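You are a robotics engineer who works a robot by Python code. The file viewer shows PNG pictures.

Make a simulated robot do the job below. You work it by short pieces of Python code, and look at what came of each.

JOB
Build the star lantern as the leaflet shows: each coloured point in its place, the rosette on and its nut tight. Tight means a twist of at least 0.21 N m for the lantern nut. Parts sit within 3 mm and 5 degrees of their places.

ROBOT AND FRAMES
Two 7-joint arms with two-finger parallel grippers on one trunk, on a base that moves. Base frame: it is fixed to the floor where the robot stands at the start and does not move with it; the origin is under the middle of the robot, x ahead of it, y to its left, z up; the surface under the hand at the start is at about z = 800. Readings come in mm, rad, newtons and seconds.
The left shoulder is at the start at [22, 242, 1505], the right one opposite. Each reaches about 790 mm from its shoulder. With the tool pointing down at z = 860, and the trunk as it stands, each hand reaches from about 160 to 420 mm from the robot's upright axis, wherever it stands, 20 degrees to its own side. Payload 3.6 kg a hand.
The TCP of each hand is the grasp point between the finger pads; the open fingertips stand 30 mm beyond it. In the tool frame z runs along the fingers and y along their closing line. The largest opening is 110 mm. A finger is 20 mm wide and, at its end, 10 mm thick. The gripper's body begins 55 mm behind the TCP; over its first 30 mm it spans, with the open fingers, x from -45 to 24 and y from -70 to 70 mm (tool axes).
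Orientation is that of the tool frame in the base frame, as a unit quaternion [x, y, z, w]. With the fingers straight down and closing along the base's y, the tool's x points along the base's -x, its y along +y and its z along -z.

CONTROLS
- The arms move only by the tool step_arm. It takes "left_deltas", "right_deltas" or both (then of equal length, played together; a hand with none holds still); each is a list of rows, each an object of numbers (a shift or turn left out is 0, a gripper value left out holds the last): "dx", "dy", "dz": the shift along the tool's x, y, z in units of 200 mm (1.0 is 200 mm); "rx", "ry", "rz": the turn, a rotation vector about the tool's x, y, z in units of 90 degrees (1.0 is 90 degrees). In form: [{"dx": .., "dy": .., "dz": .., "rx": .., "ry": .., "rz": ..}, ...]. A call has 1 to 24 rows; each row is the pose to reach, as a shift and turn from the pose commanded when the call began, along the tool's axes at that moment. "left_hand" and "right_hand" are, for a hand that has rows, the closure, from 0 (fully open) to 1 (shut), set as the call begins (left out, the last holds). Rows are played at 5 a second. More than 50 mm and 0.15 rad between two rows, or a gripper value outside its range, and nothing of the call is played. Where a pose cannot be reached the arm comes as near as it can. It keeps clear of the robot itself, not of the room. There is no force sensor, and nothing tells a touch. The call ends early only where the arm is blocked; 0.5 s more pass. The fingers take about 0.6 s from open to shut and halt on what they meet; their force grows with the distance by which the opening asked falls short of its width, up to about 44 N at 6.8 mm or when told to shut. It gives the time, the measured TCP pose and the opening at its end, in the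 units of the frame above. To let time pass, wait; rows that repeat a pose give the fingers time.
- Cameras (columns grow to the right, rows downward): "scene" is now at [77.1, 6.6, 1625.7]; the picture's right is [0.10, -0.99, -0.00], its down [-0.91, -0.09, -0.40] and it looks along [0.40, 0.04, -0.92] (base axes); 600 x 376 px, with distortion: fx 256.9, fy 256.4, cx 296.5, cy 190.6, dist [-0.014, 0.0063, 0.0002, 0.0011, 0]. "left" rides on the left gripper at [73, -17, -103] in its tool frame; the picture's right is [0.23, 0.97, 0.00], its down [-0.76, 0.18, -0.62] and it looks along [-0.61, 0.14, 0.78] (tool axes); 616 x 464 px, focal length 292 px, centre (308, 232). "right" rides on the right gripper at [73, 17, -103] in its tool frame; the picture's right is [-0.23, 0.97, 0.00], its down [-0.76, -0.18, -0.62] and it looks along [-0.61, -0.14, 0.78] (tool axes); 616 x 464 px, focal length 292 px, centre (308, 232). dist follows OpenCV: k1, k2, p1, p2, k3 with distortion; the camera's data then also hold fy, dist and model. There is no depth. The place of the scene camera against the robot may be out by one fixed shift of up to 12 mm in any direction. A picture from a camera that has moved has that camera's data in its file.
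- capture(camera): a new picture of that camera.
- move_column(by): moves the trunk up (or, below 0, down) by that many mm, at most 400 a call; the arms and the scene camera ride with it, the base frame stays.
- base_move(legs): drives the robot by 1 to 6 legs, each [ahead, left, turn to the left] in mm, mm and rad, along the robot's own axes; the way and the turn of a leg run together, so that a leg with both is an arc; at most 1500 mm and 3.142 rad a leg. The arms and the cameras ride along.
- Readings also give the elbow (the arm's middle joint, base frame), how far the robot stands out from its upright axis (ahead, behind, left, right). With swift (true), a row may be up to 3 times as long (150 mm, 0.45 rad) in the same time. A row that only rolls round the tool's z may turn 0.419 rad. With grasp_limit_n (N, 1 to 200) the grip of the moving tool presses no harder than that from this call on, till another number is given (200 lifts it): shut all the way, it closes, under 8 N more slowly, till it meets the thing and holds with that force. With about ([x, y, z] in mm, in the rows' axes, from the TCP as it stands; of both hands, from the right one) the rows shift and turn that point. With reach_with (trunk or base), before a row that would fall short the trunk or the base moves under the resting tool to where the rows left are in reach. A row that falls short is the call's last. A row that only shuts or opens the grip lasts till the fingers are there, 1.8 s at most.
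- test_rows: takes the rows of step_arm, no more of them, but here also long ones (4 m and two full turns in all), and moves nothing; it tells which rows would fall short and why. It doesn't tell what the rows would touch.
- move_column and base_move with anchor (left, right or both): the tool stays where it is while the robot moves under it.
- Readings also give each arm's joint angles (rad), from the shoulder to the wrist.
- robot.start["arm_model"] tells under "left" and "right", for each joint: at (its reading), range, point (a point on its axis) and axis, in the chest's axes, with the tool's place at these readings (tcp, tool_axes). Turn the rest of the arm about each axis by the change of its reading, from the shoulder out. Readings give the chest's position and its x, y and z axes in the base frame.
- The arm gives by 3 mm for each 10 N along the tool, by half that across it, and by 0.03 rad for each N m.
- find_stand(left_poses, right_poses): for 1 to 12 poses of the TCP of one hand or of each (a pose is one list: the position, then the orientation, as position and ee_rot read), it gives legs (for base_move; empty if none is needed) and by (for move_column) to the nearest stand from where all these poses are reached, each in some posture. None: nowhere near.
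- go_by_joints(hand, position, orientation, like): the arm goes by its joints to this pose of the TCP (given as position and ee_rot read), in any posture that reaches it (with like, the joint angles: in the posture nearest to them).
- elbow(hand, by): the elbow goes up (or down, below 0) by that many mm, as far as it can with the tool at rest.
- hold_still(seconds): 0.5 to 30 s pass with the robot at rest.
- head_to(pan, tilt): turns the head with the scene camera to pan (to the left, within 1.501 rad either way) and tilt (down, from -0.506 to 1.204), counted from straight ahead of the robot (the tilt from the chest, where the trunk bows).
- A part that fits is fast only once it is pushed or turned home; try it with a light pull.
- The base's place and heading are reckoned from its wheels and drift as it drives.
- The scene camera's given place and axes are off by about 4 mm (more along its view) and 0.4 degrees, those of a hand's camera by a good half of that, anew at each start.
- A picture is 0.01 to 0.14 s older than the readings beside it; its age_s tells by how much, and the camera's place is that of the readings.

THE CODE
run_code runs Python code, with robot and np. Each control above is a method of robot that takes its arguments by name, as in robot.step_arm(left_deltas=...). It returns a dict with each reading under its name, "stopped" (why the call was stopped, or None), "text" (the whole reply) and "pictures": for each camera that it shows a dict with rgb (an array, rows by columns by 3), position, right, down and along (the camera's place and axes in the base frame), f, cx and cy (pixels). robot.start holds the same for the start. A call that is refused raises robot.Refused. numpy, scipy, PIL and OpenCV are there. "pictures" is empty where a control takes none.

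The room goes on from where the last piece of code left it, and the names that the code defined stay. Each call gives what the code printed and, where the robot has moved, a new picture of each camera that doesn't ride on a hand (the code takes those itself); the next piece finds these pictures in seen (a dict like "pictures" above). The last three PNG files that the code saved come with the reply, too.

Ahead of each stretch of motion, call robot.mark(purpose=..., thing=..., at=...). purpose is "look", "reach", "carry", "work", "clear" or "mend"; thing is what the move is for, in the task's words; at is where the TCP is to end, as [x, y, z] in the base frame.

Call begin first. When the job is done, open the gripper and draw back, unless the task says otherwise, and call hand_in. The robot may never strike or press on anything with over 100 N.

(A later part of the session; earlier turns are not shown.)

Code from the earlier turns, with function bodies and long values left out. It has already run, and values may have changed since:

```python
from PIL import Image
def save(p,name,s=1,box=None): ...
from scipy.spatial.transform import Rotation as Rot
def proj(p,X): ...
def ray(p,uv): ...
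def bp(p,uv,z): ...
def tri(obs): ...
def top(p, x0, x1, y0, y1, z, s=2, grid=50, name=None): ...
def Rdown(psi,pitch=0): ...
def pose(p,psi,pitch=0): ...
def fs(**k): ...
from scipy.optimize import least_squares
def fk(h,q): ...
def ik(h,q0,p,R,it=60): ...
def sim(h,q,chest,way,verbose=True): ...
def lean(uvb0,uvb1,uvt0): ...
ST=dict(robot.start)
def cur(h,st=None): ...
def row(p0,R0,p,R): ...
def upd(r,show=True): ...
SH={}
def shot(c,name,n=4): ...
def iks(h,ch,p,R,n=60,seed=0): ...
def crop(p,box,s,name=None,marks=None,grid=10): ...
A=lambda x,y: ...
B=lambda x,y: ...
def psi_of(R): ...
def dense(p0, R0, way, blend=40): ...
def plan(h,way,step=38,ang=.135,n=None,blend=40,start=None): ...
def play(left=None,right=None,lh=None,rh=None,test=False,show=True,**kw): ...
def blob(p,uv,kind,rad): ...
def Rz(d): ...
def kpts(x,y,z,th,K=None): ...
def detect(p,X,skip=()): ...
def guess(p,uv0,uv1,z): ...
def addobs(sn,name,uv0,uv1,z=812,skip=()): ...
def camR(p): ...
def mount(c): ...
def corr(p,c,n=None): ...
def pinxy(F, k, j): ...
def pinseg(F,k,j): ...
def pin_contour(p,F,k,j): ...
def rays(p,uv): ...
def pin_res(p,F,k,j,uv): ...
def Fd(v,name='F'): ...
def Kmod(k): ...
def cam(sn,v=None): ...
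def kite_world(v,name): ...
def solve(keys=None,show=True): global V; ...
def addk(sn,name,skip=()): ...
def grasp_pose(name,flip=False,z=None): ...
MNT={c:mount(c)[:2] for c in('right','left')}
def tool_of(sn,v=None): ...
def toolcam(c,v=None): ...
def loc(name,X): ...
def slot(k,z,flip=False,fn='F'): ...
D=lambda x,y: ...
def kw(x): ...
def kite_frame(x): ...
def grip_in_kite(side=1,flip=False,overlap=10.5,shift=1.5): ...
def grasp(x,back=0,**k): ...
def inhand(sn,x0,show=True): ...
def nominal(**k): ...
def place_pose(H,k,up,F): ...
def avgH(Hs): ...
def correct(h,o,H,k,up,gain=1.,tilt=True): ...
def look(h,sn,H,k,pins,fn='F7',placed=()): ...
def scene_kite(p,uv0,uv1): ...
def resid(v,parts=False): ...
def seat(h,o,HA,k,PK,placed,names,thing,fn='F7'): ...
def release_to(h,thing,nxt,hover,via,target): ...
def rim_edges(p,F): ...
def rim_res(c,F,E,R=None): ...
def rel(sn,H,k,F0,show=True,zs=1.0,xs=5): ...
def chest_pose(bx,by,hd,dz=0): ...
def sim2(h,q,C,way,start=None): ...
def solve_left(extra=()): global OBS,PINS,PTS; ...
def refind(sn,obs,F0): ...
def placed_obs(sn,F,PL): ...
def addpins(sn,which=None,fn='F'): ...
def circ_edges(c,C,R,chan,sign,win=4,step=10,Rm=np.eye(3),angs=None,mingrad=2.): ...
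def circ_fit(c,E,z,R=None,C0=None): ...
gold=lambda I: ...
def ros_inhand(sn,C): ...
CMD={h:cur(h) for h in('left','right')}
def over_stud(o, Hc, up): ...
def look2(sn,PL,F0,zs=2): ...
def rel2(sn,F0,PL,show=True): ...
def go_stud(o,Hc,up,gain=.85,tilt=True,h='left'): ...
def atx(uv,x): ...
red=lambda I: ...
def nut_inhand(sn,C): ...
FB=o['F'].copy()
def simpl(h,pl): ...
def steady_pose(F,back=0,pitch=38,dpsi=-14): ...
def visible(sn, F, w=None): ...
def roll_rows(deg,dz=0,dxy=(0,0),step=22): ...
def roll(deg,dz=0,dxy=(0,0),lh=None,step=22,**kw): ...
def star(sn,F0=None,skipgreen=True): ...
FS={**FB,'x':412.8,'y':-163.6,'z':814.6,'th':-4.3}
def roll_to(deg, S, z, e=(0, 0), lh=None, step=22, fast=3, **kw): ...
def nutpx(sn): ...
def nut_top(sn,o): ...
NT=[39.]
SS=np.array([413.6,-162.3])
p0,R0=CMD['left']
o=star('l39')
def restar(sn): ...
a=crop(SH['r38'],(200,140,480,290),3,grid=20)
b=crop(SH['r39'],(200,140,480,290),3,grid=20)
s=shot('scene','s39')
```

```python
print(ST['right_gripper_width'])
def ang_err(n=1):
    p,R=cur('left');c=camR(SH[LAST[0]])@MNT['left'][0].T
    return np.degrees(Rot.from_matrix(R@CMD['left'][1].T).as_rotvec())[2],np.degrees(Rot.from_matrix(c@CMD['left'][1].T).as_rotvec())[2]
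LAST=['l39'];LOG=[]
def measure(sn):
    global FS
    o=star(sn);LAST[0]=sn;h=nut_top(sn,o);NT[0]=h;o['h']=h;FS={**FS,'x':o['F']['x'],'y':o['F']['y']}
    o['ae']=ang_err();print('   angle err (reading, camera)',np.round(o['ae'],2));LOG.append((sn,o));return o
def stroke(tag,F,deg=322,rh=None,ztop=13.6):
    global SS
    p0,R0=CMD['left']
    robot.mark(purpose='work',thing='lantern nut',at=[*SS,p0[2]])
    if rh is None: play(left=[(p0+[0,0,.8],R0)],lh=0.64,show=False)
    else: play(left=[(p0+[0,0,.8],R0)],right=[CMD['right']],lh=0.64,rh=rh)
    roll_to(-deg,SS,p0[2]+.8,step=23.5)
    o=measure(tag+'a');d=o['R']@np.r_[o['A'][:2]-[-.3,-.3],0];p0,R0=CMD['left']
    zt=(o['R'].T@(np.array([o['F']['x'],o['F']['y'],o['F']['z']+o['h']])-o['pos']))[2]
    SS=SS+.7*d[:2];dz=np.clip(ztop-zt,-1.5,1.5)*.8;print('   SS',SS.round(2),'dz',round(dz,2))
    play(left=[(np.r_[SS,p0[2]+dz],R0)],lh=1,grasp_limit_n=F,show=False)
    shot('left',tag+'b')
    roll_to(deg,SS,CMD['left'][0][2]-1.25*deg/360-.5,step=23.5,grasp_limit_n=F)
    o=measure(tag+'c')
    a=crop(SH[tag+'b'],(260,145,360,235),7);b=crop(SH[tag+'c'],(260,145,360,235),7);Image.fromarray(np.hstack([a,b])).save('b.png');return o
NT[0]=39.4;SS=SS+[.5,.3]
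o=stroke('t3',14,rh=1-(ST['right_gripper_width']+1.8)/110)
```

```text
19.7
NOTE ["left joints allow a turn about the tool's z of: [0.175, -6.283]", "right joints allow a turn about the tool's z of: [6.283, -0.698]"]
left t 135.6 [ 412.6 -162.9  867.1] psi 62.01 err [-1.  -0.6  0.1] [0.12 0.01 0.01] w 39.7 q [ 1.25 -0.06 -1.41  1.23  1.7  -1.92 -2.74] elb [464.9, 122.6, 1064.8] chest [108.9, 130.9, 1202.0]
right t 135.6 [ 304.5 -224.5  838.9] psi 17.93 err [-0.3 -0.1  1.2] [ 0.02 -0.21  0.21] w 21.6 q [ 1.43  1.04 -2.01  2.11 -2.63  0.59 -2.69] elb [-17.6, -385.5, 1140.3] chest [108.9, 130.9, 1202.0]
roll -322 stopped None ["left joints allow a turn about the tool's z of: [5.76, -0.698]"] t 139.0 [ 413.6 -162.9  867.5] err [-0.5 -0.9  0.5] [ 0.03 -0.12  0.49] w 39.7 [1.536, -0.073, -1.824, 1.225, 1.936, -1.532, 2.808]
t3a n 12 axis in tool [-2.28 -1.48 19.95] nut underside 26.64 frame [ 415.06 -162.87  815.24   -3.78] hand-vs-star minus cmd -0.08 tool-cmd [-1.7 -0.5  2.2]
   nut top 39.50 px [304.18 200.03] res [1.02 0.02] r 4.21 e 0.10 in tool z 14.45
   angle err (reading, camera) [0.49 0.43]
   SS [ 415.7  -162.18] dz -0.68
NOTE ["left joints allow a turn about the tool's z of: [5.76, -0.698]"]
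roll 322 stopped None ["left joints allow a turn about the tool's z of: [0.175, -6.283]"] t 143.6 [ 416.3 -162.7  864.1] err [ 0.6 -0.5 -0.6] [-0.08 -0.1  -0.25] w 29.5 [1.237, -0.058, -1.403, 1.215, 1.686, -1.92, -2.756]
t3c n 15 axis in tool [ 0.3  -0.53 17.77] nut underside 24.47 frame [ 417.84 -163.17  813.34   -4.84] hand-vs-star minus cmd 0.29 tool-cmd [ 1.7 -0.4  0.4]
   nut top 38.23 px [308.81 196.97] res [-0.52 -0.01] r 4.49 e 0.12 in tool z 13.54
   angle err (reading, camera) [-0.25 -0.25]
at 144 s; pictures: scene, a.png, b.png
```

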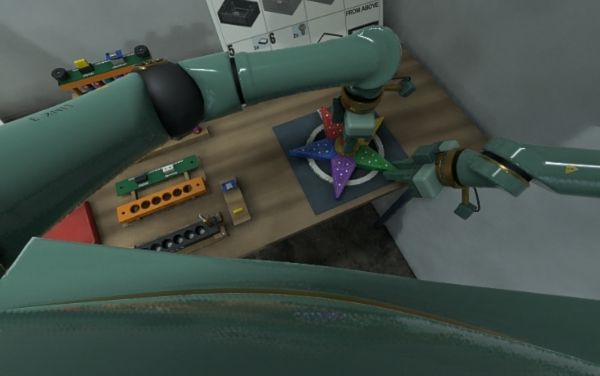

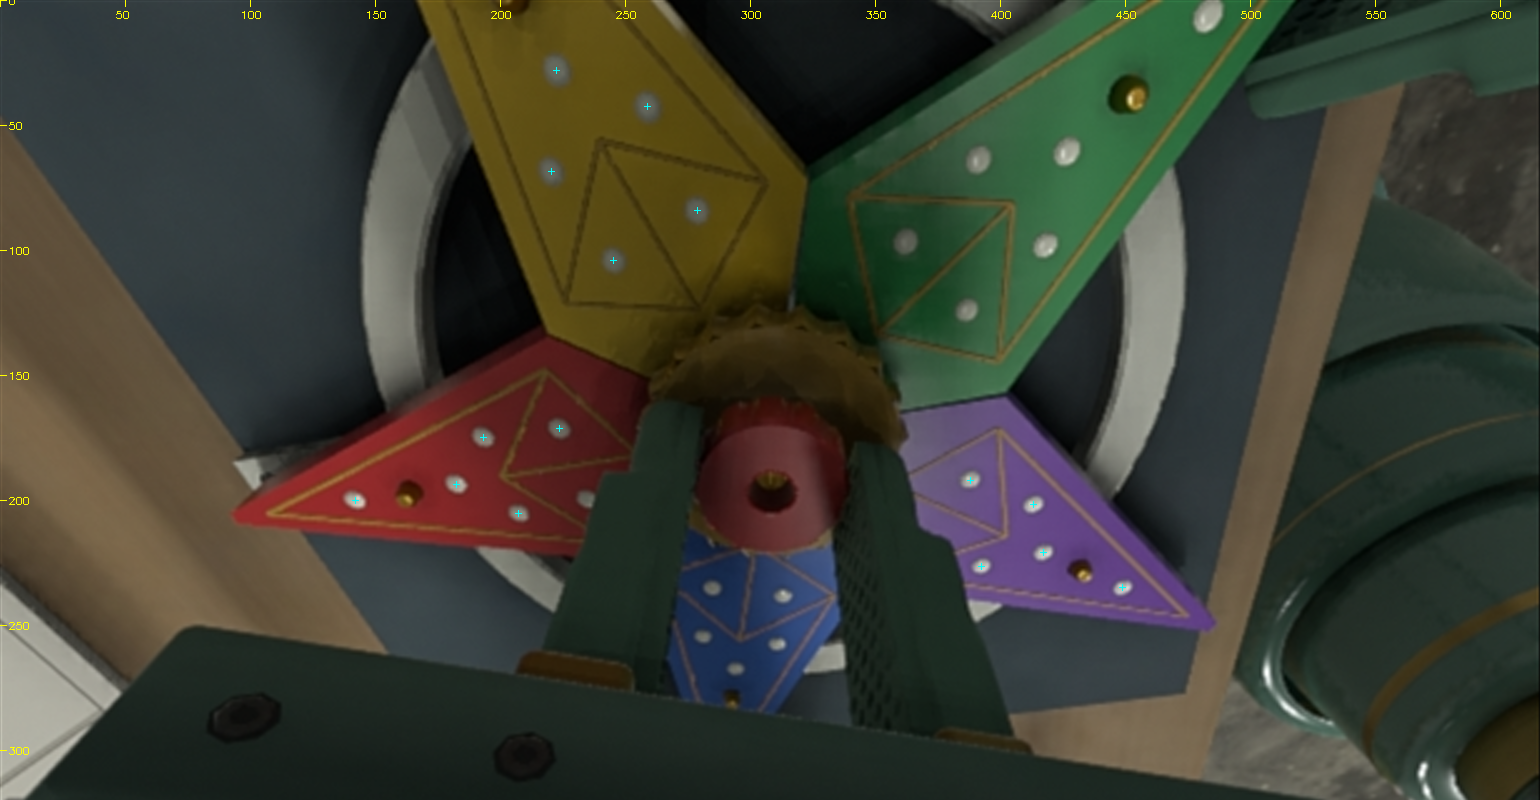

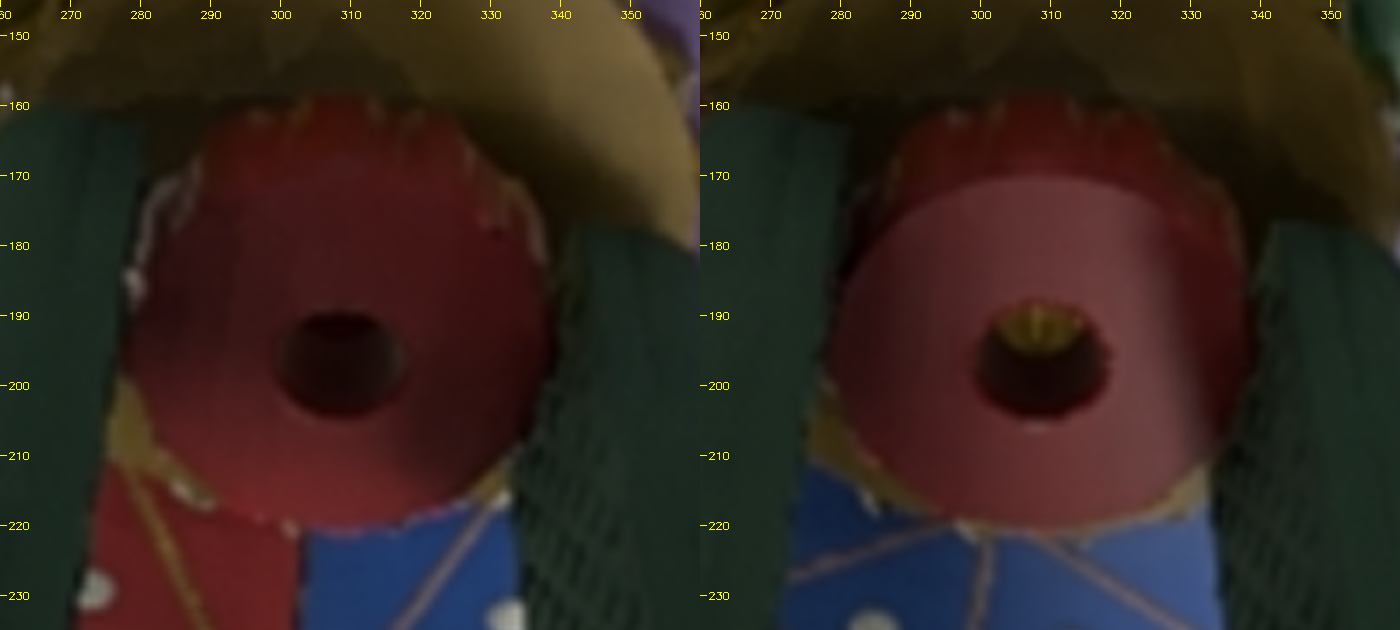

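```python
def stroke(tag,F,deg=322,ztop=13.4,drift=(-2.2,0),back=None):
    global SS
    p0,R0=CMD['left']
    robot.mark(purpose='work',thing='lantern nut',at=[*SS,p0[2]])
    play(left=[(p0+[0,0,.8],R0)],lh=0.64,show=False)
    SS=SS-np.array(drift)
    roll_to(-(back or deg),SS,p0[2]+.8,step=23.5,fast=15)
    o=measure(tag+'a');d=o['R']@np.r_[o['A'][:2]-[-.3,-.3],0];p0,R0=CMD['left']
    zt=(o['R'].T@(np.array([o['F']['x'],o['F']['y'],o['F']['z']+o['h']])-o['pos']))[2]
    SS=SS+.6*d[:2];dz=np.clip(ztop-zt,-1.5,1.5)*.8;print('   SS',SS.round(2),'dz',round(dz,2))
    play(left=[(np.r_[SS,p0[2]+dz],R0)],lh=1,grasp_limit_n=F,show=False)
    shot('left',tag+'b');SS=SS+drift
    roll_to(deg,SS,CMD['left'][0][2]-1.25*deg/360-.5,step=23.5,fast=15,grasp_limit_n=F)
    o=measure(tag+'c')
    a=crop(SH[tag+'b'],(260,145,360,235),7);b=crop(SH[tag+'c'],(260,145,360,235),7);Image.fromarray(np.hstack([a,b])).save(tag+'.png');return o
SS=SS+[-1.0,0]
o=stroke('t4',14);assert o['h']>36.6
o=stroke('t5',14)
```

```text
NOTE ["left joints allow a turn about the tool's z of: [0.175, -6.283]"]
roll -322 stopped None ["left joints allow a turn about the tool's z of: [5.76, -0.698]"] t 147.8 [ 416.4 -163.7  864.6] err [-0.5 -1.5 -0.9] [0.12 0.01 0.37] w 39.5 [1.529, -0.075, -1.831, 1.206, 1.934, -1.524, 2.787]
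t4a n 12 axis in tool [ 0.31 -0.39 17.27] nut underside 23.97 frame [ 417.74 -163.87  814.62   -4.83] hand-vs-star minus cmd 0.93 tool-cmd [ 0.9 -1.2  0.4]
   nut top 38.43 px [308.2  197.81] res [ 0.44 -0.  ] r 4.25 e 0.08 in tool z 12.84
   angle err (reading, camera) [0.37 0.41]
   SS [ 416.59 -162.38] dz 0.45
NOTE ["left joints allow a turn about the tool's z of: [5.76, -0.698]"]
roll 322 stopped None ["left joints allow a turn about the tool's z of: [0.175, -6.283]"] t 152.2 [ 415.6 -162.2  865.2] err [1.2 0.2 0.9] [-0.04  0.05  0.01] w 28.6 [1.248, -0.058, -1.412, 1.222, 1.7, -1.918, -2.74]
t4c n 13 axis in tool [ 0.   -0.38 17.35] nut underside 24.05 frame [ 415.82 -162.61  813.76   -4.14] hand-vs-star minus cmd -0.06 tool-cmd [ 1.1 -0.   0.8]
   nut top 37.49 px [308.82 197.19] res [-0.32 -0.  ] r 4.34 e 0.18 in tool z 13.87
   angle err (reading, camera) [0.01 0.1 ]
NOTE ["left joints allow a turn about the tool's z of: [0.175, -6.283]"]
roll -322 stopped None ["left joints allow a turn about the tool's z of: [5.76, -0.698]"] t 156.2 [ 417.3 -162.3  864.6] err [ 0.7  0.1 -0.5] [-0.02  0.1   0.13] w 39.8 [1.515, -0.066, -1.806, 1.21, 1.92, -1.543, 2.787]
t5a n 12 axis in tool [ 2.19  0.18 17.77] nut underside 24.47 frame [ 416.46 -163.83  815.51   -4.11] hand-vs-star minus cmd -0.00 tool-cmd [ 1.9 -0.7  2.2]
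   nut top 37.51 px [310.39 193.13] res [ 0.33 -0.  ] r 4.25 e 0.07 in tool z 14.26
   angle err (reading, camera) [0.13 0.19]
   SS [ 415.12 -162.73] dz -0.69
NOTE ["left joints allow a turn about the tool's z of: [5.76, -0.698]"]
roll 322 stopped None ["left joints allow a turn about the tool's z of: [0.175, -6.283]"] t 160.8 [ 418.5 -161.5  863.3] err [5.6 1.2 0.5] [ 0.49 -0.83  0.26] w 25.4 [1.248, -0.058, -1.414, 1.213, 1.693, -1.925, -2.737]
t5c n 5 axis in tool [ 3.76 12.34 21.82] nut underside 28.53 frame [ 405.11 -158.14  807.76   -4.48] hand-vs-star minus cmd 0.66 tool-cmd [4.8 2.1 0.8]
   nut top 38.03 px [331.25 192.2 ] res [ 4.6  -0.63] r 3.79 e 0.66 in tool z 17.79
   angle err (reading, camera) [0.26 0.48]
at 161 s; pictures: scene, t4.png, a.png, t5.png
```

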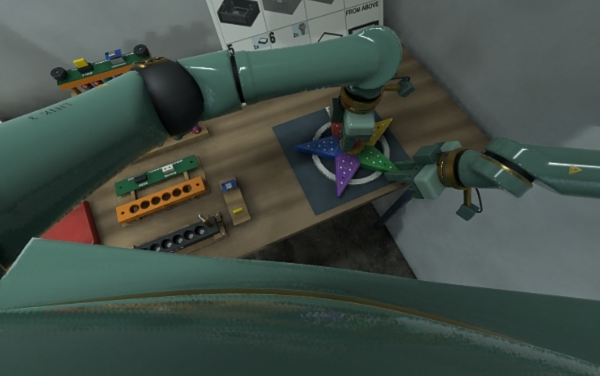

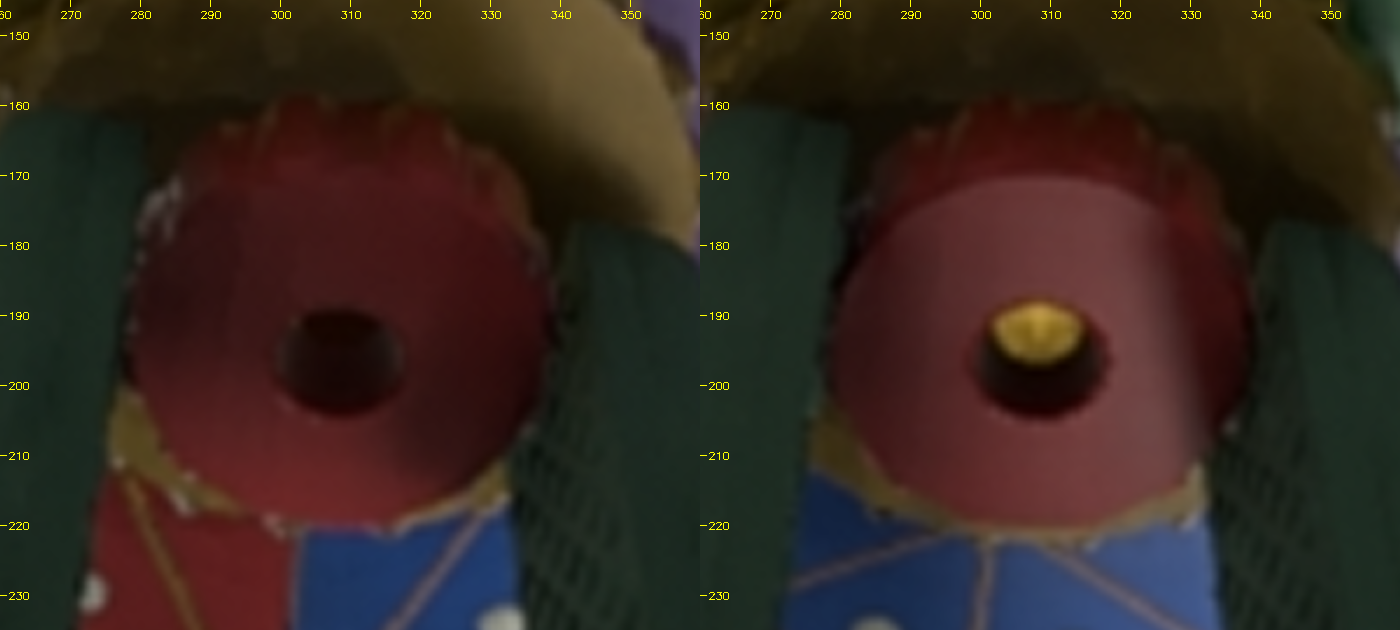

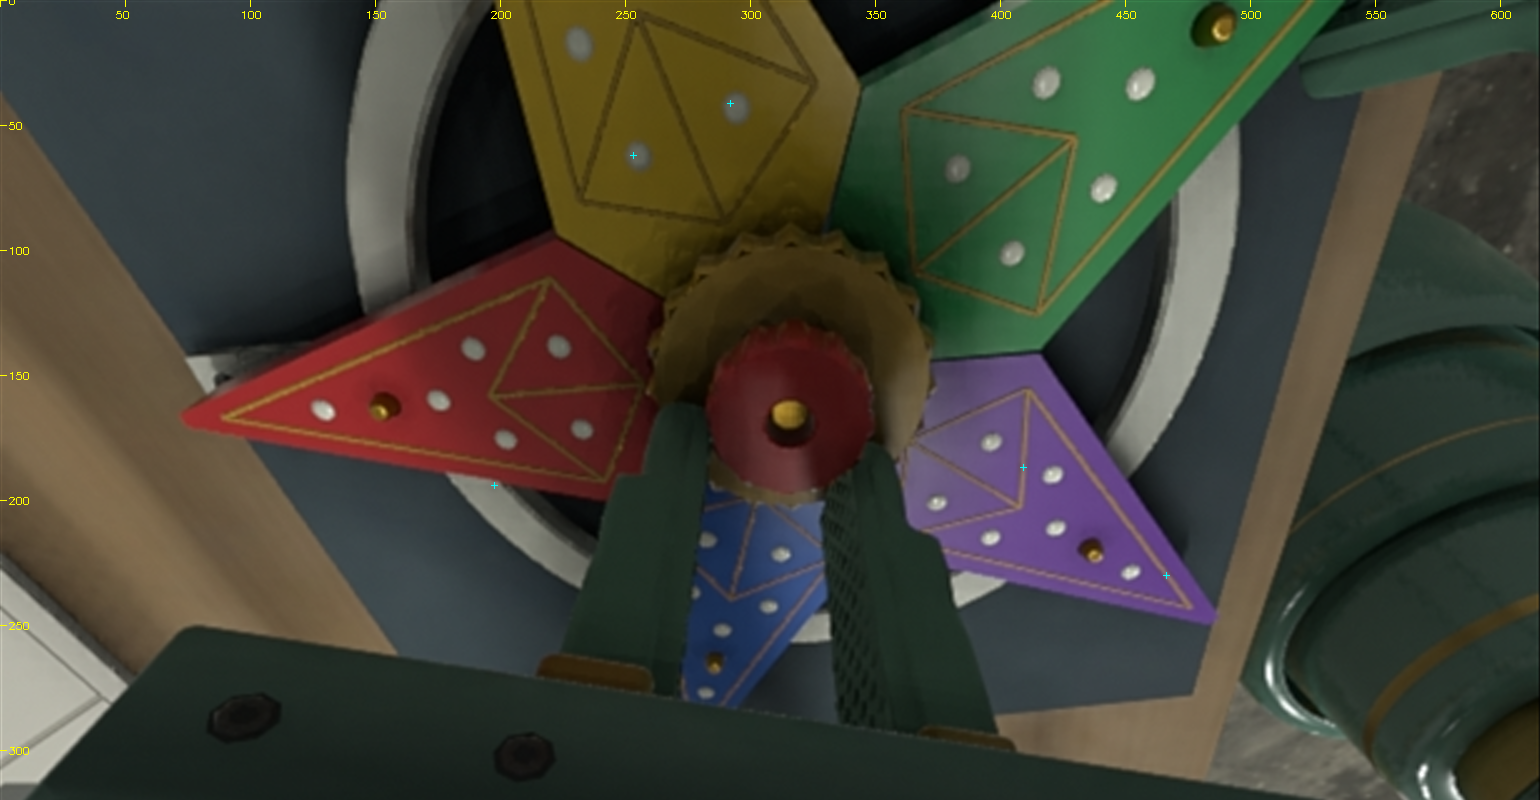

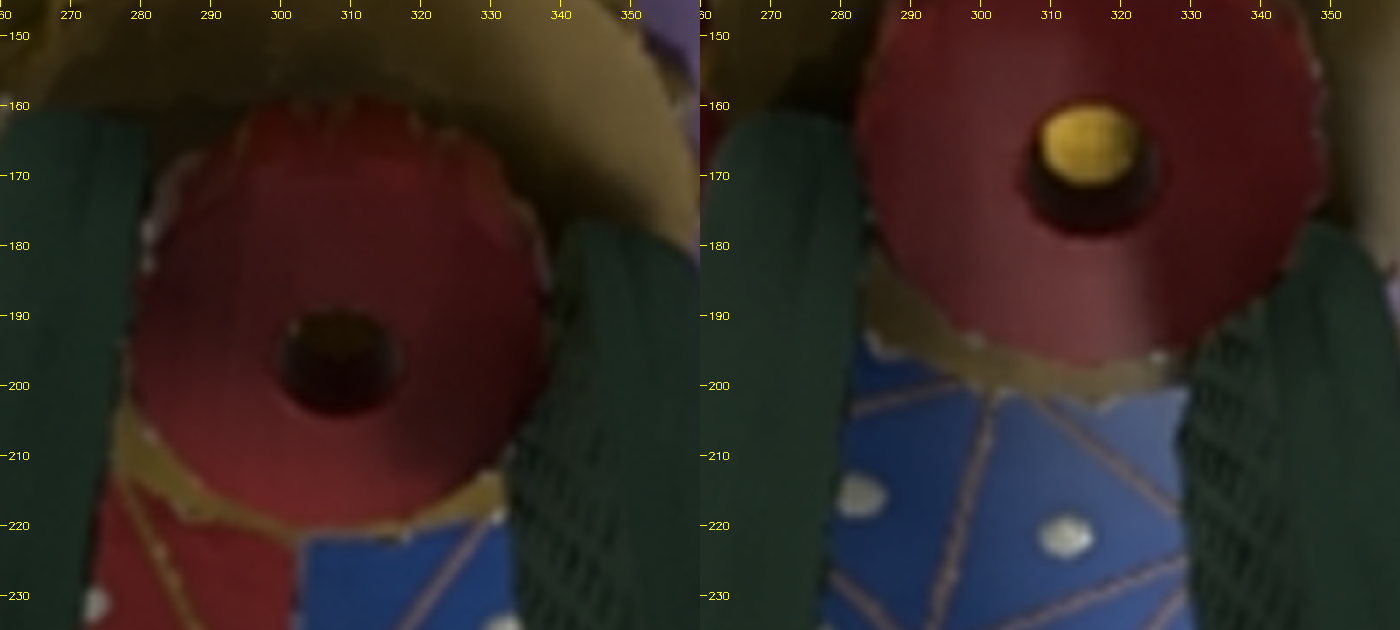

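```python
import inspect
print(FS, FB, NT, SS)
shot('left','u0L'); shot('right','u0R'); shot('scene','u0S')
from PIL import Image
for n in ('u0L','u0R','u0S'):
    im=Image.fromarray(SH[n]['rgb']); im=im.resize((im.width*2,im.height*2),Image.LANCZOS); im.save(n+'_x2.png')
```

```text
{'x': np.float64(405.113456407388), 'y': np.float64(-158.13599526122783), 'th': -4.3, 'z': 814.6, 'ri': np.float64(22.05359969505029), 'ro': np.float64(84.05847159018931), 'hi': np.float64(10.630589565239088), 'ho': np.float64(17.790513305493395), 'hs': np.float64(29.921182628866827), 'rp': np.float64(2.1698860803014957), 'rs': np.float64(3.3475353198118407)} {'x': np.float64(411.0517741256333), 'y': np.float64(-162.73536725987188), 'th': np.float64(-4.310168638864385), 'z': np.float64(813.1405825753919), 'ri': np.float64(22.05359969505029), 'ro': np.float64(84.05847159018931), 'hi': np.float64(10.630589565239088), 'ho': np.float64(17.790513305493395), 'hs': np.float64(29.921182628866827), 'rp': np.float64(2.1698860803014957), 'rs': np.float64(3.3475353198118407)} [np.float64(38.030702025122224)] [ 412.91537613 -162.73047217]
at 161 s; pictures: u0L_x2.png, u0R_x2.png, u0S_x2.png
```

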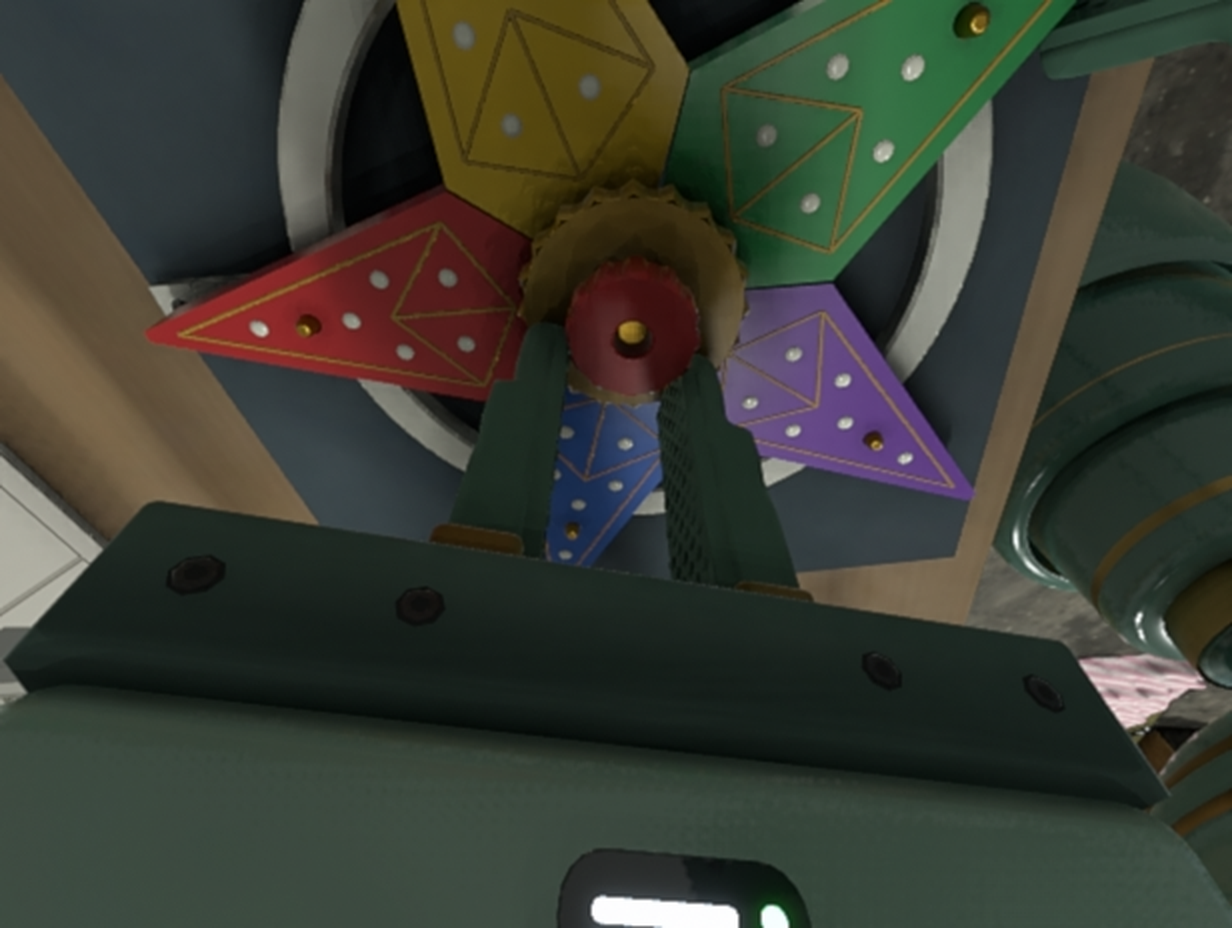

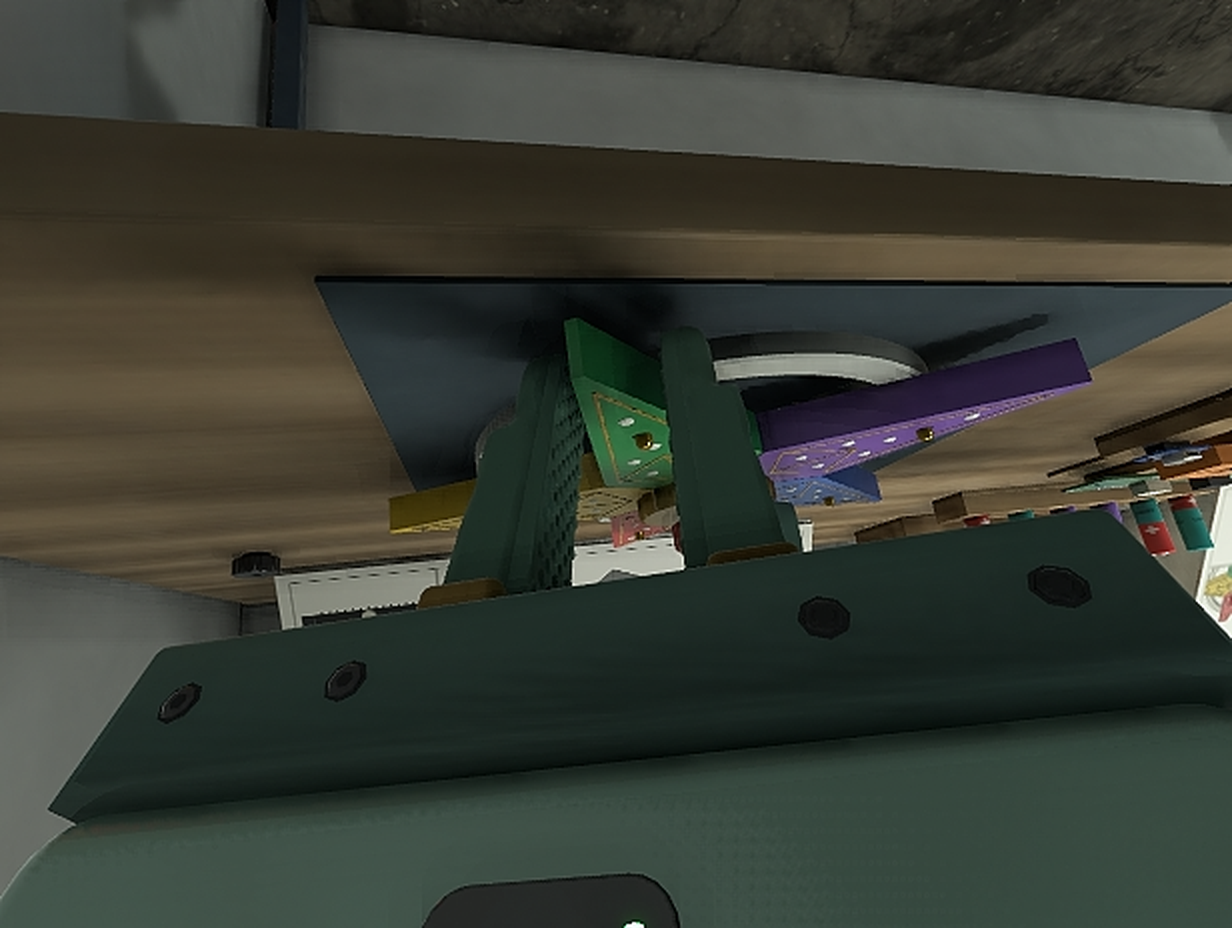

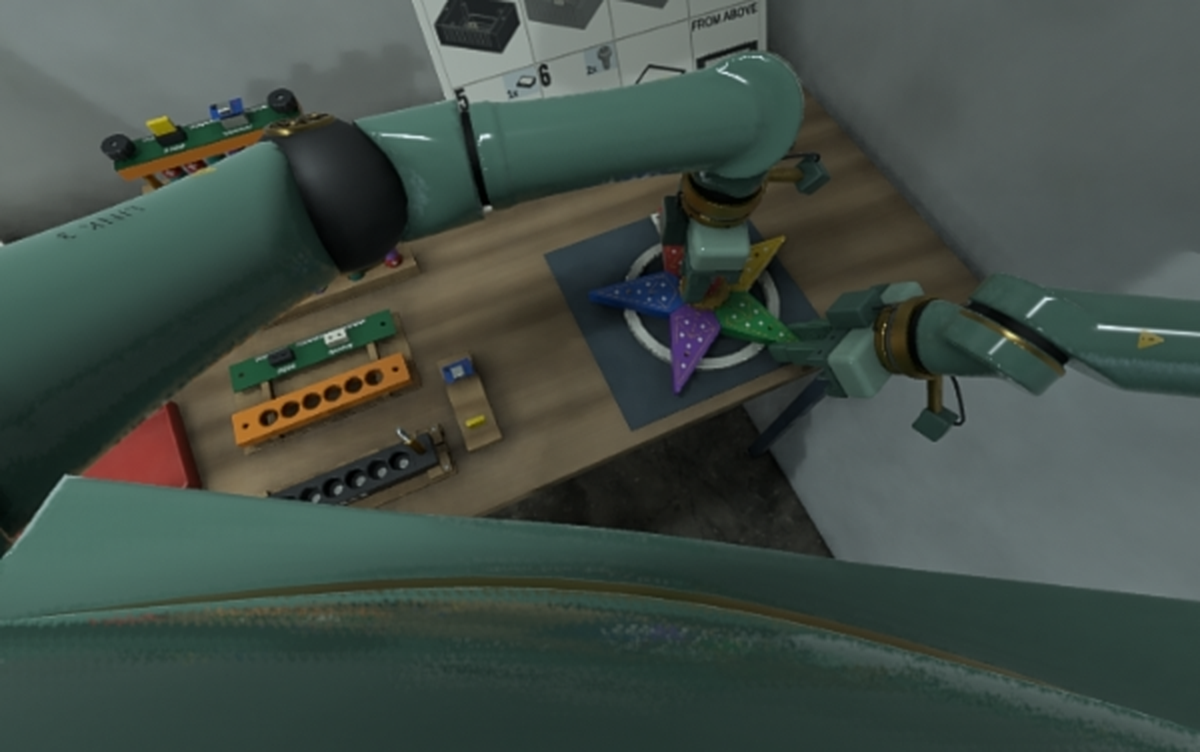

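```python
F0=refind('u0L',[(0,7,(129.5,164)),(3,7,(452,228.8)),(2,6,(456,33.6))],FS)
print(F0)
FS={**FS,'x':F0[0],'y':F0[1],'th':F0[2]}
NT[0]=36.3
o=star('u1',FS,skipgreen=False)
h=nut_top('u1',o)
print(o['F'])
crop(SH['u1'],(255,85,385,215),7,'u1n.png')
print(cur('left'),CMD['left'],cur('right'),CMD['right'],ST['left_gripper_width'],ST['right_gripper_width'])
for n,oo in LOG: print(n,np.round([oo['F']['x'],oo['F']['y'],oo['F']['z'],oo['F']['th'],oo['h']],2),oo['A'].round(2),np.round(oo['ae'],2))
crop(SH['u0R'],(220,130,400,300),6,'u0Rc.png')
```

```text
[ 412.73345777 -174.28519996   -9.22481547] [-1.4  0.6  0.8  0.3  0.5  0.1]
[ 412.73345777 -174.28519996   -9.22481547]
u1 n 19 axis in tool [15.04 -0.54 15.75] nut underside 22.58 frame [ 412.55 -174.43  813.73   -9.32] hand-vs-star minus cmd 0.58 tool-cmd [5.9 1.8 0.8]
   nut top 36.74 px [316.07 169.86] res [-0.21  0.  ] r 4.56 e 0.19 in tool z 13.01
{'x': np.float64(412.5467115178823), 'y': np.float64(-174.42696766107835), 'th': np.float64(-9.322485229003826), 'z': np.float64(813.734736001231), 'ri': np.float64(22.05359969505029), 'ro': np.float64(84.05847159018931), 'hi': np.float64(10.630589565239088), 'ho': np.float64(17.790513305493395), 'hs': np.float64(29.921182628866827), 'rp': np.float64(2.1698860803014957), 'rs': np.float64(3.3475353198118407)}
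(array([ 418.5, -161.5,  863.3]), array([[-0.46534212, -0.88500835,  0.01472867],
       [-0.88504035,  0.46546811,  0.00655941],
       [-0.01266086, -0.0099831 , -0.99987001]])) (array([ 412.91537613, -162.73047217,  862.81819387]), array([[-0.46947223, -0.8829472 ,  0.00025342],
       [-0.88294567,  0.46947085, -0.00201544],
       [ 0.00166055, -0.00116995, -0.99999794]])) (array([ 301.2, -225.9,  838.9]), array([[-0.77296739, -0.3044997 ,  0.55659801],
       [-0.24869937,  0.95250887,  0.17571417],
       [-0.58366946, -0.00260426, -0.81198718]])) (array([ 304.82913069, -224.42482485,  837.66491564]), array([[-0.77076297, -0.30386398,  0.55999208],
       [-0.24583112,  0.95271542,  0.17860677],
       [-0.58778525,  0.        , -0.80901699]])) 25.4 21.9
t3a [ 415.06 -162.87  815.24   -3.78   39.5 ] [-2.28 -1.48 19.95] [0.49 0.43]
t3c [ 417.84 -163.17  813.34   -4.84   38.23] [ 0.3  -0.53 17.77] [-0.25 -0.25]
t4a [ 417.74 -163.87  814.62   -4.83   38.43] [ 0.31 -0.39 17.27] [0.37 0.41]
t4c [ 415.82 -162.61  813.76   -4.14   37.49] [ 0.   -0.38 17.35] [0.01 0.1 ]
t5a [ 416.46 -163.83  815.51   -4.11   37.51] [ 2.19  0.18 17.77] [0.13 0.19]
t5c [ 405.11 -158.14  807.76   -4.48   38.03] [ 3.76 12.34 21.82] [0.26 0.48]
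at 161 s; pictures: a.png, u1n.png, u0Rc.png
```

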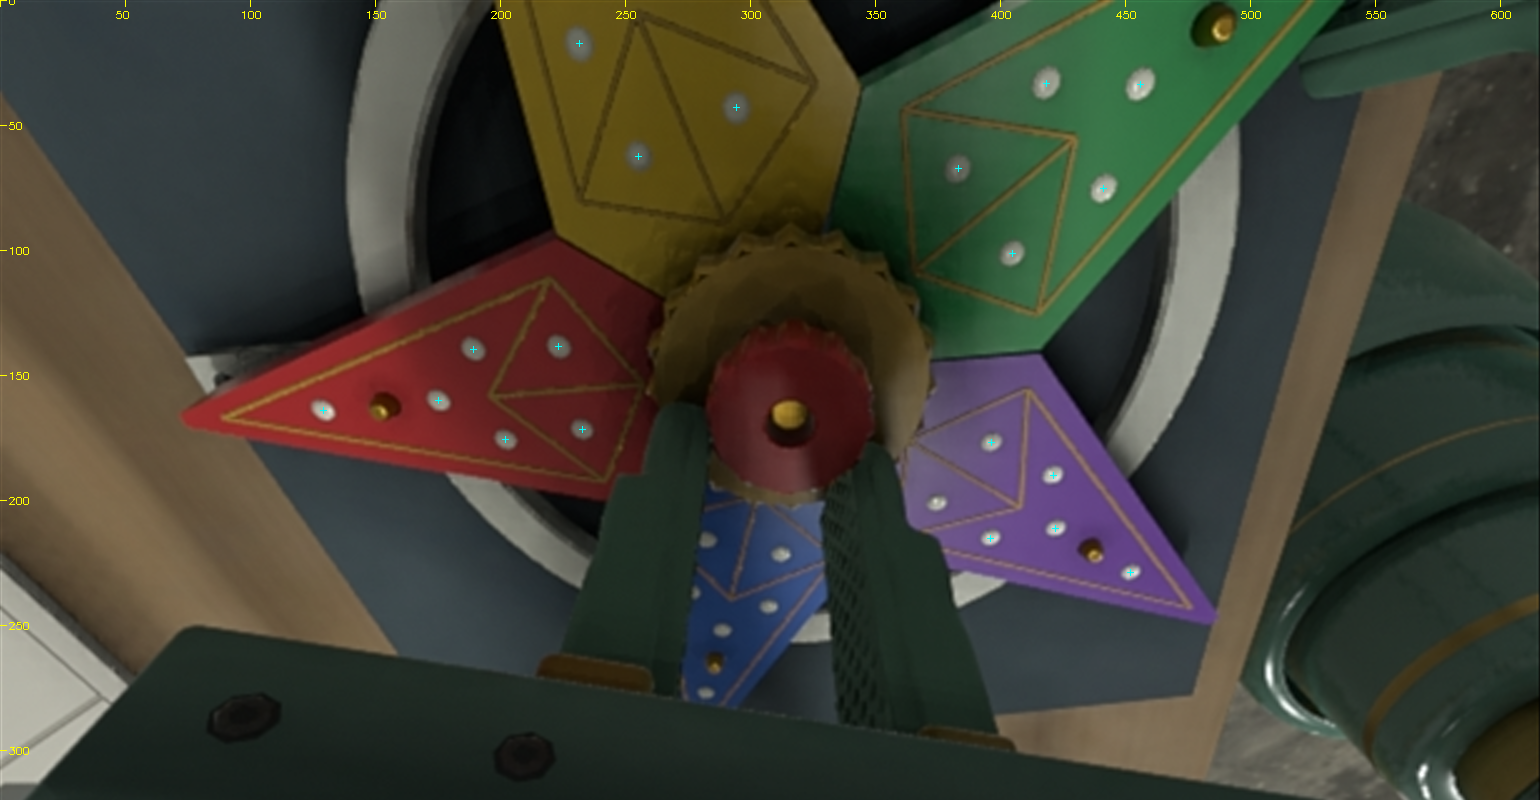

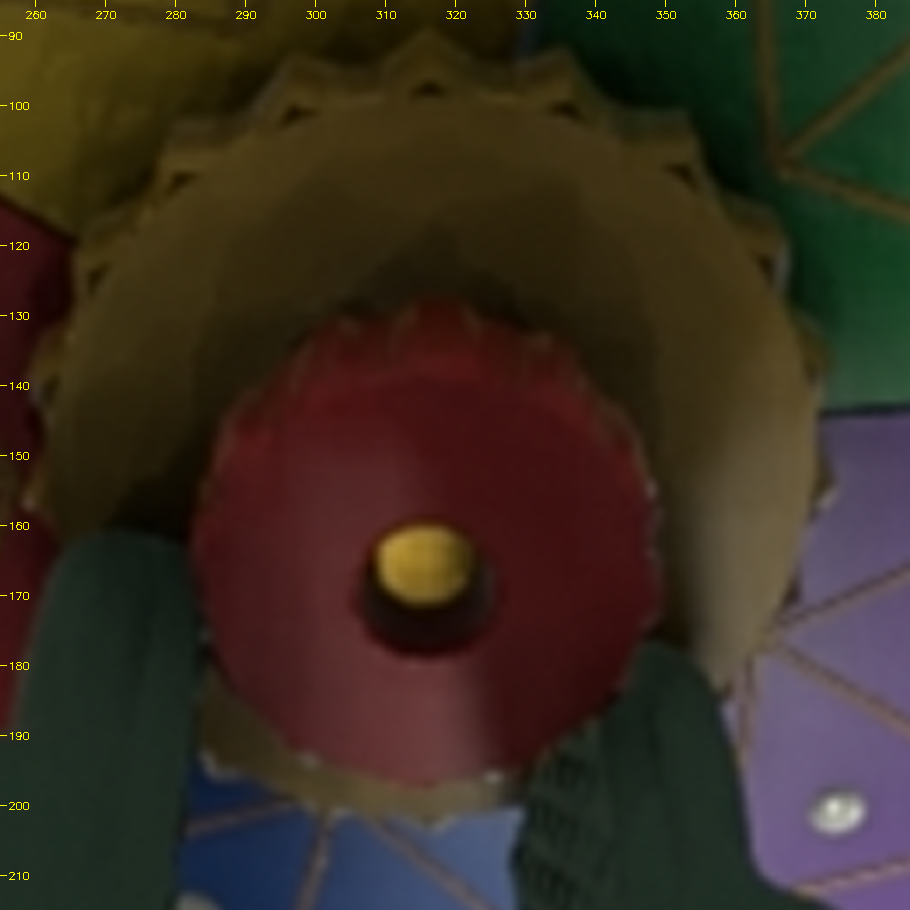

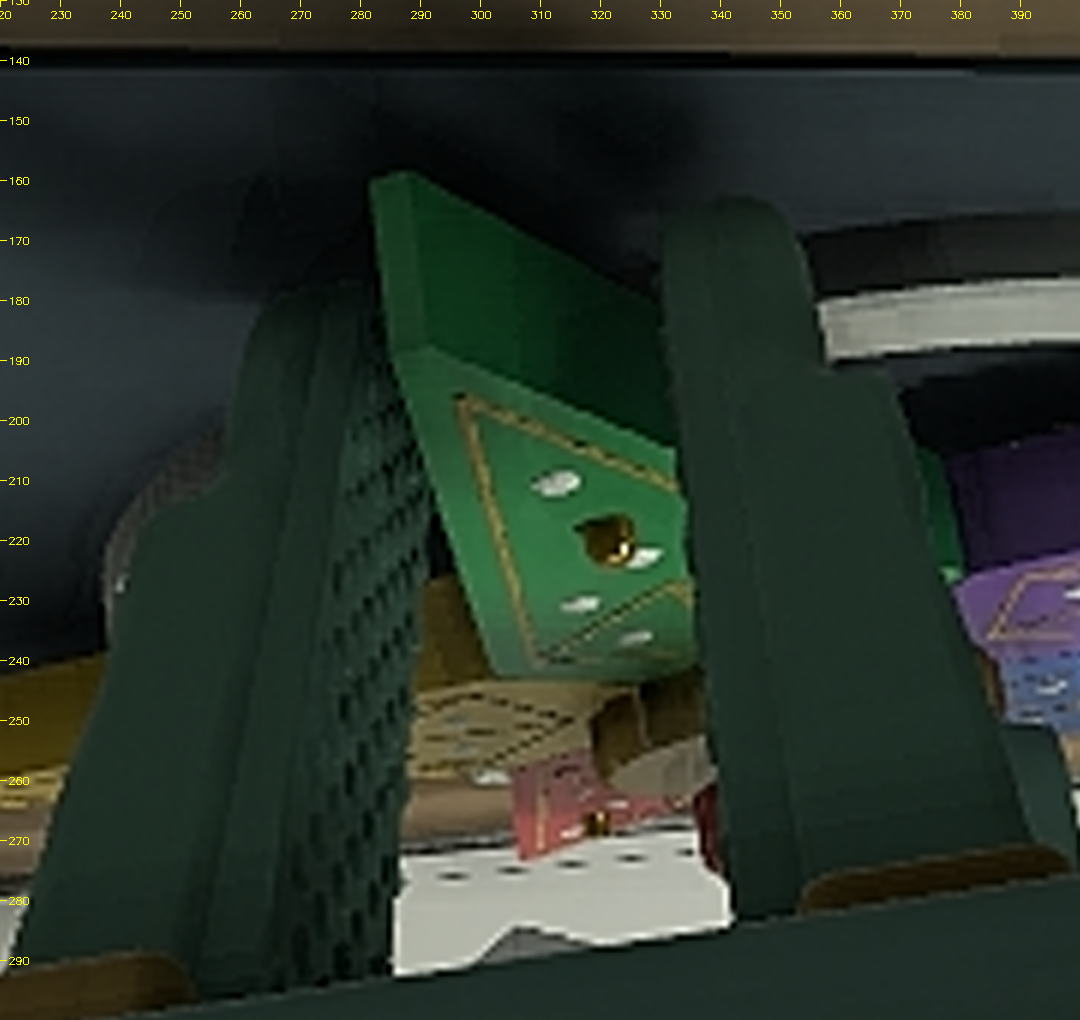

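```python
p0,R0=CMD['left']
robot.mark(purpose='work',thing='lantern nut',at=[p0[0],p0[1],p0[2]+1.0])
play(left=[(p0+[0,0,1.0],R0)],lh=0.6)
shot('left','u2L');shot('right','u2R')
print(cur('right')[0],cur('right')[0]-CMD['right'][0],ST['right_gripper_width'])
for n in ('u2L','u2R'):
    im=Image.fromarray(SH[n]['rgb']); im=im.resize((im.width*2,im.height*2),Image.LANCZOS); im.save(n+'_x2.png')
```

```text
NOTE ["left joints allow a turn about the tool's z of: [0.175, -6.283]"]
left t 161.7 [ 413.6 -163.2  864.7] psi 61.85 err [ 0.7 -0.5  0.9] [-0.14 -0.01 -0.15] w 43.9 q [ 1.24 -0.06 -1.41  1.22  1.7  -1.92 -2.74] elb [465.9, 122.3, 1066.9] chest [109.5, 130.8, 1202.4]
[ 304.6 -226.2  838.3] [-0.22913069 -1.77517515  0.63508436] 22.0
at 162 s; pictures: scene, u2L_x2.png, u2R_x2.png
```

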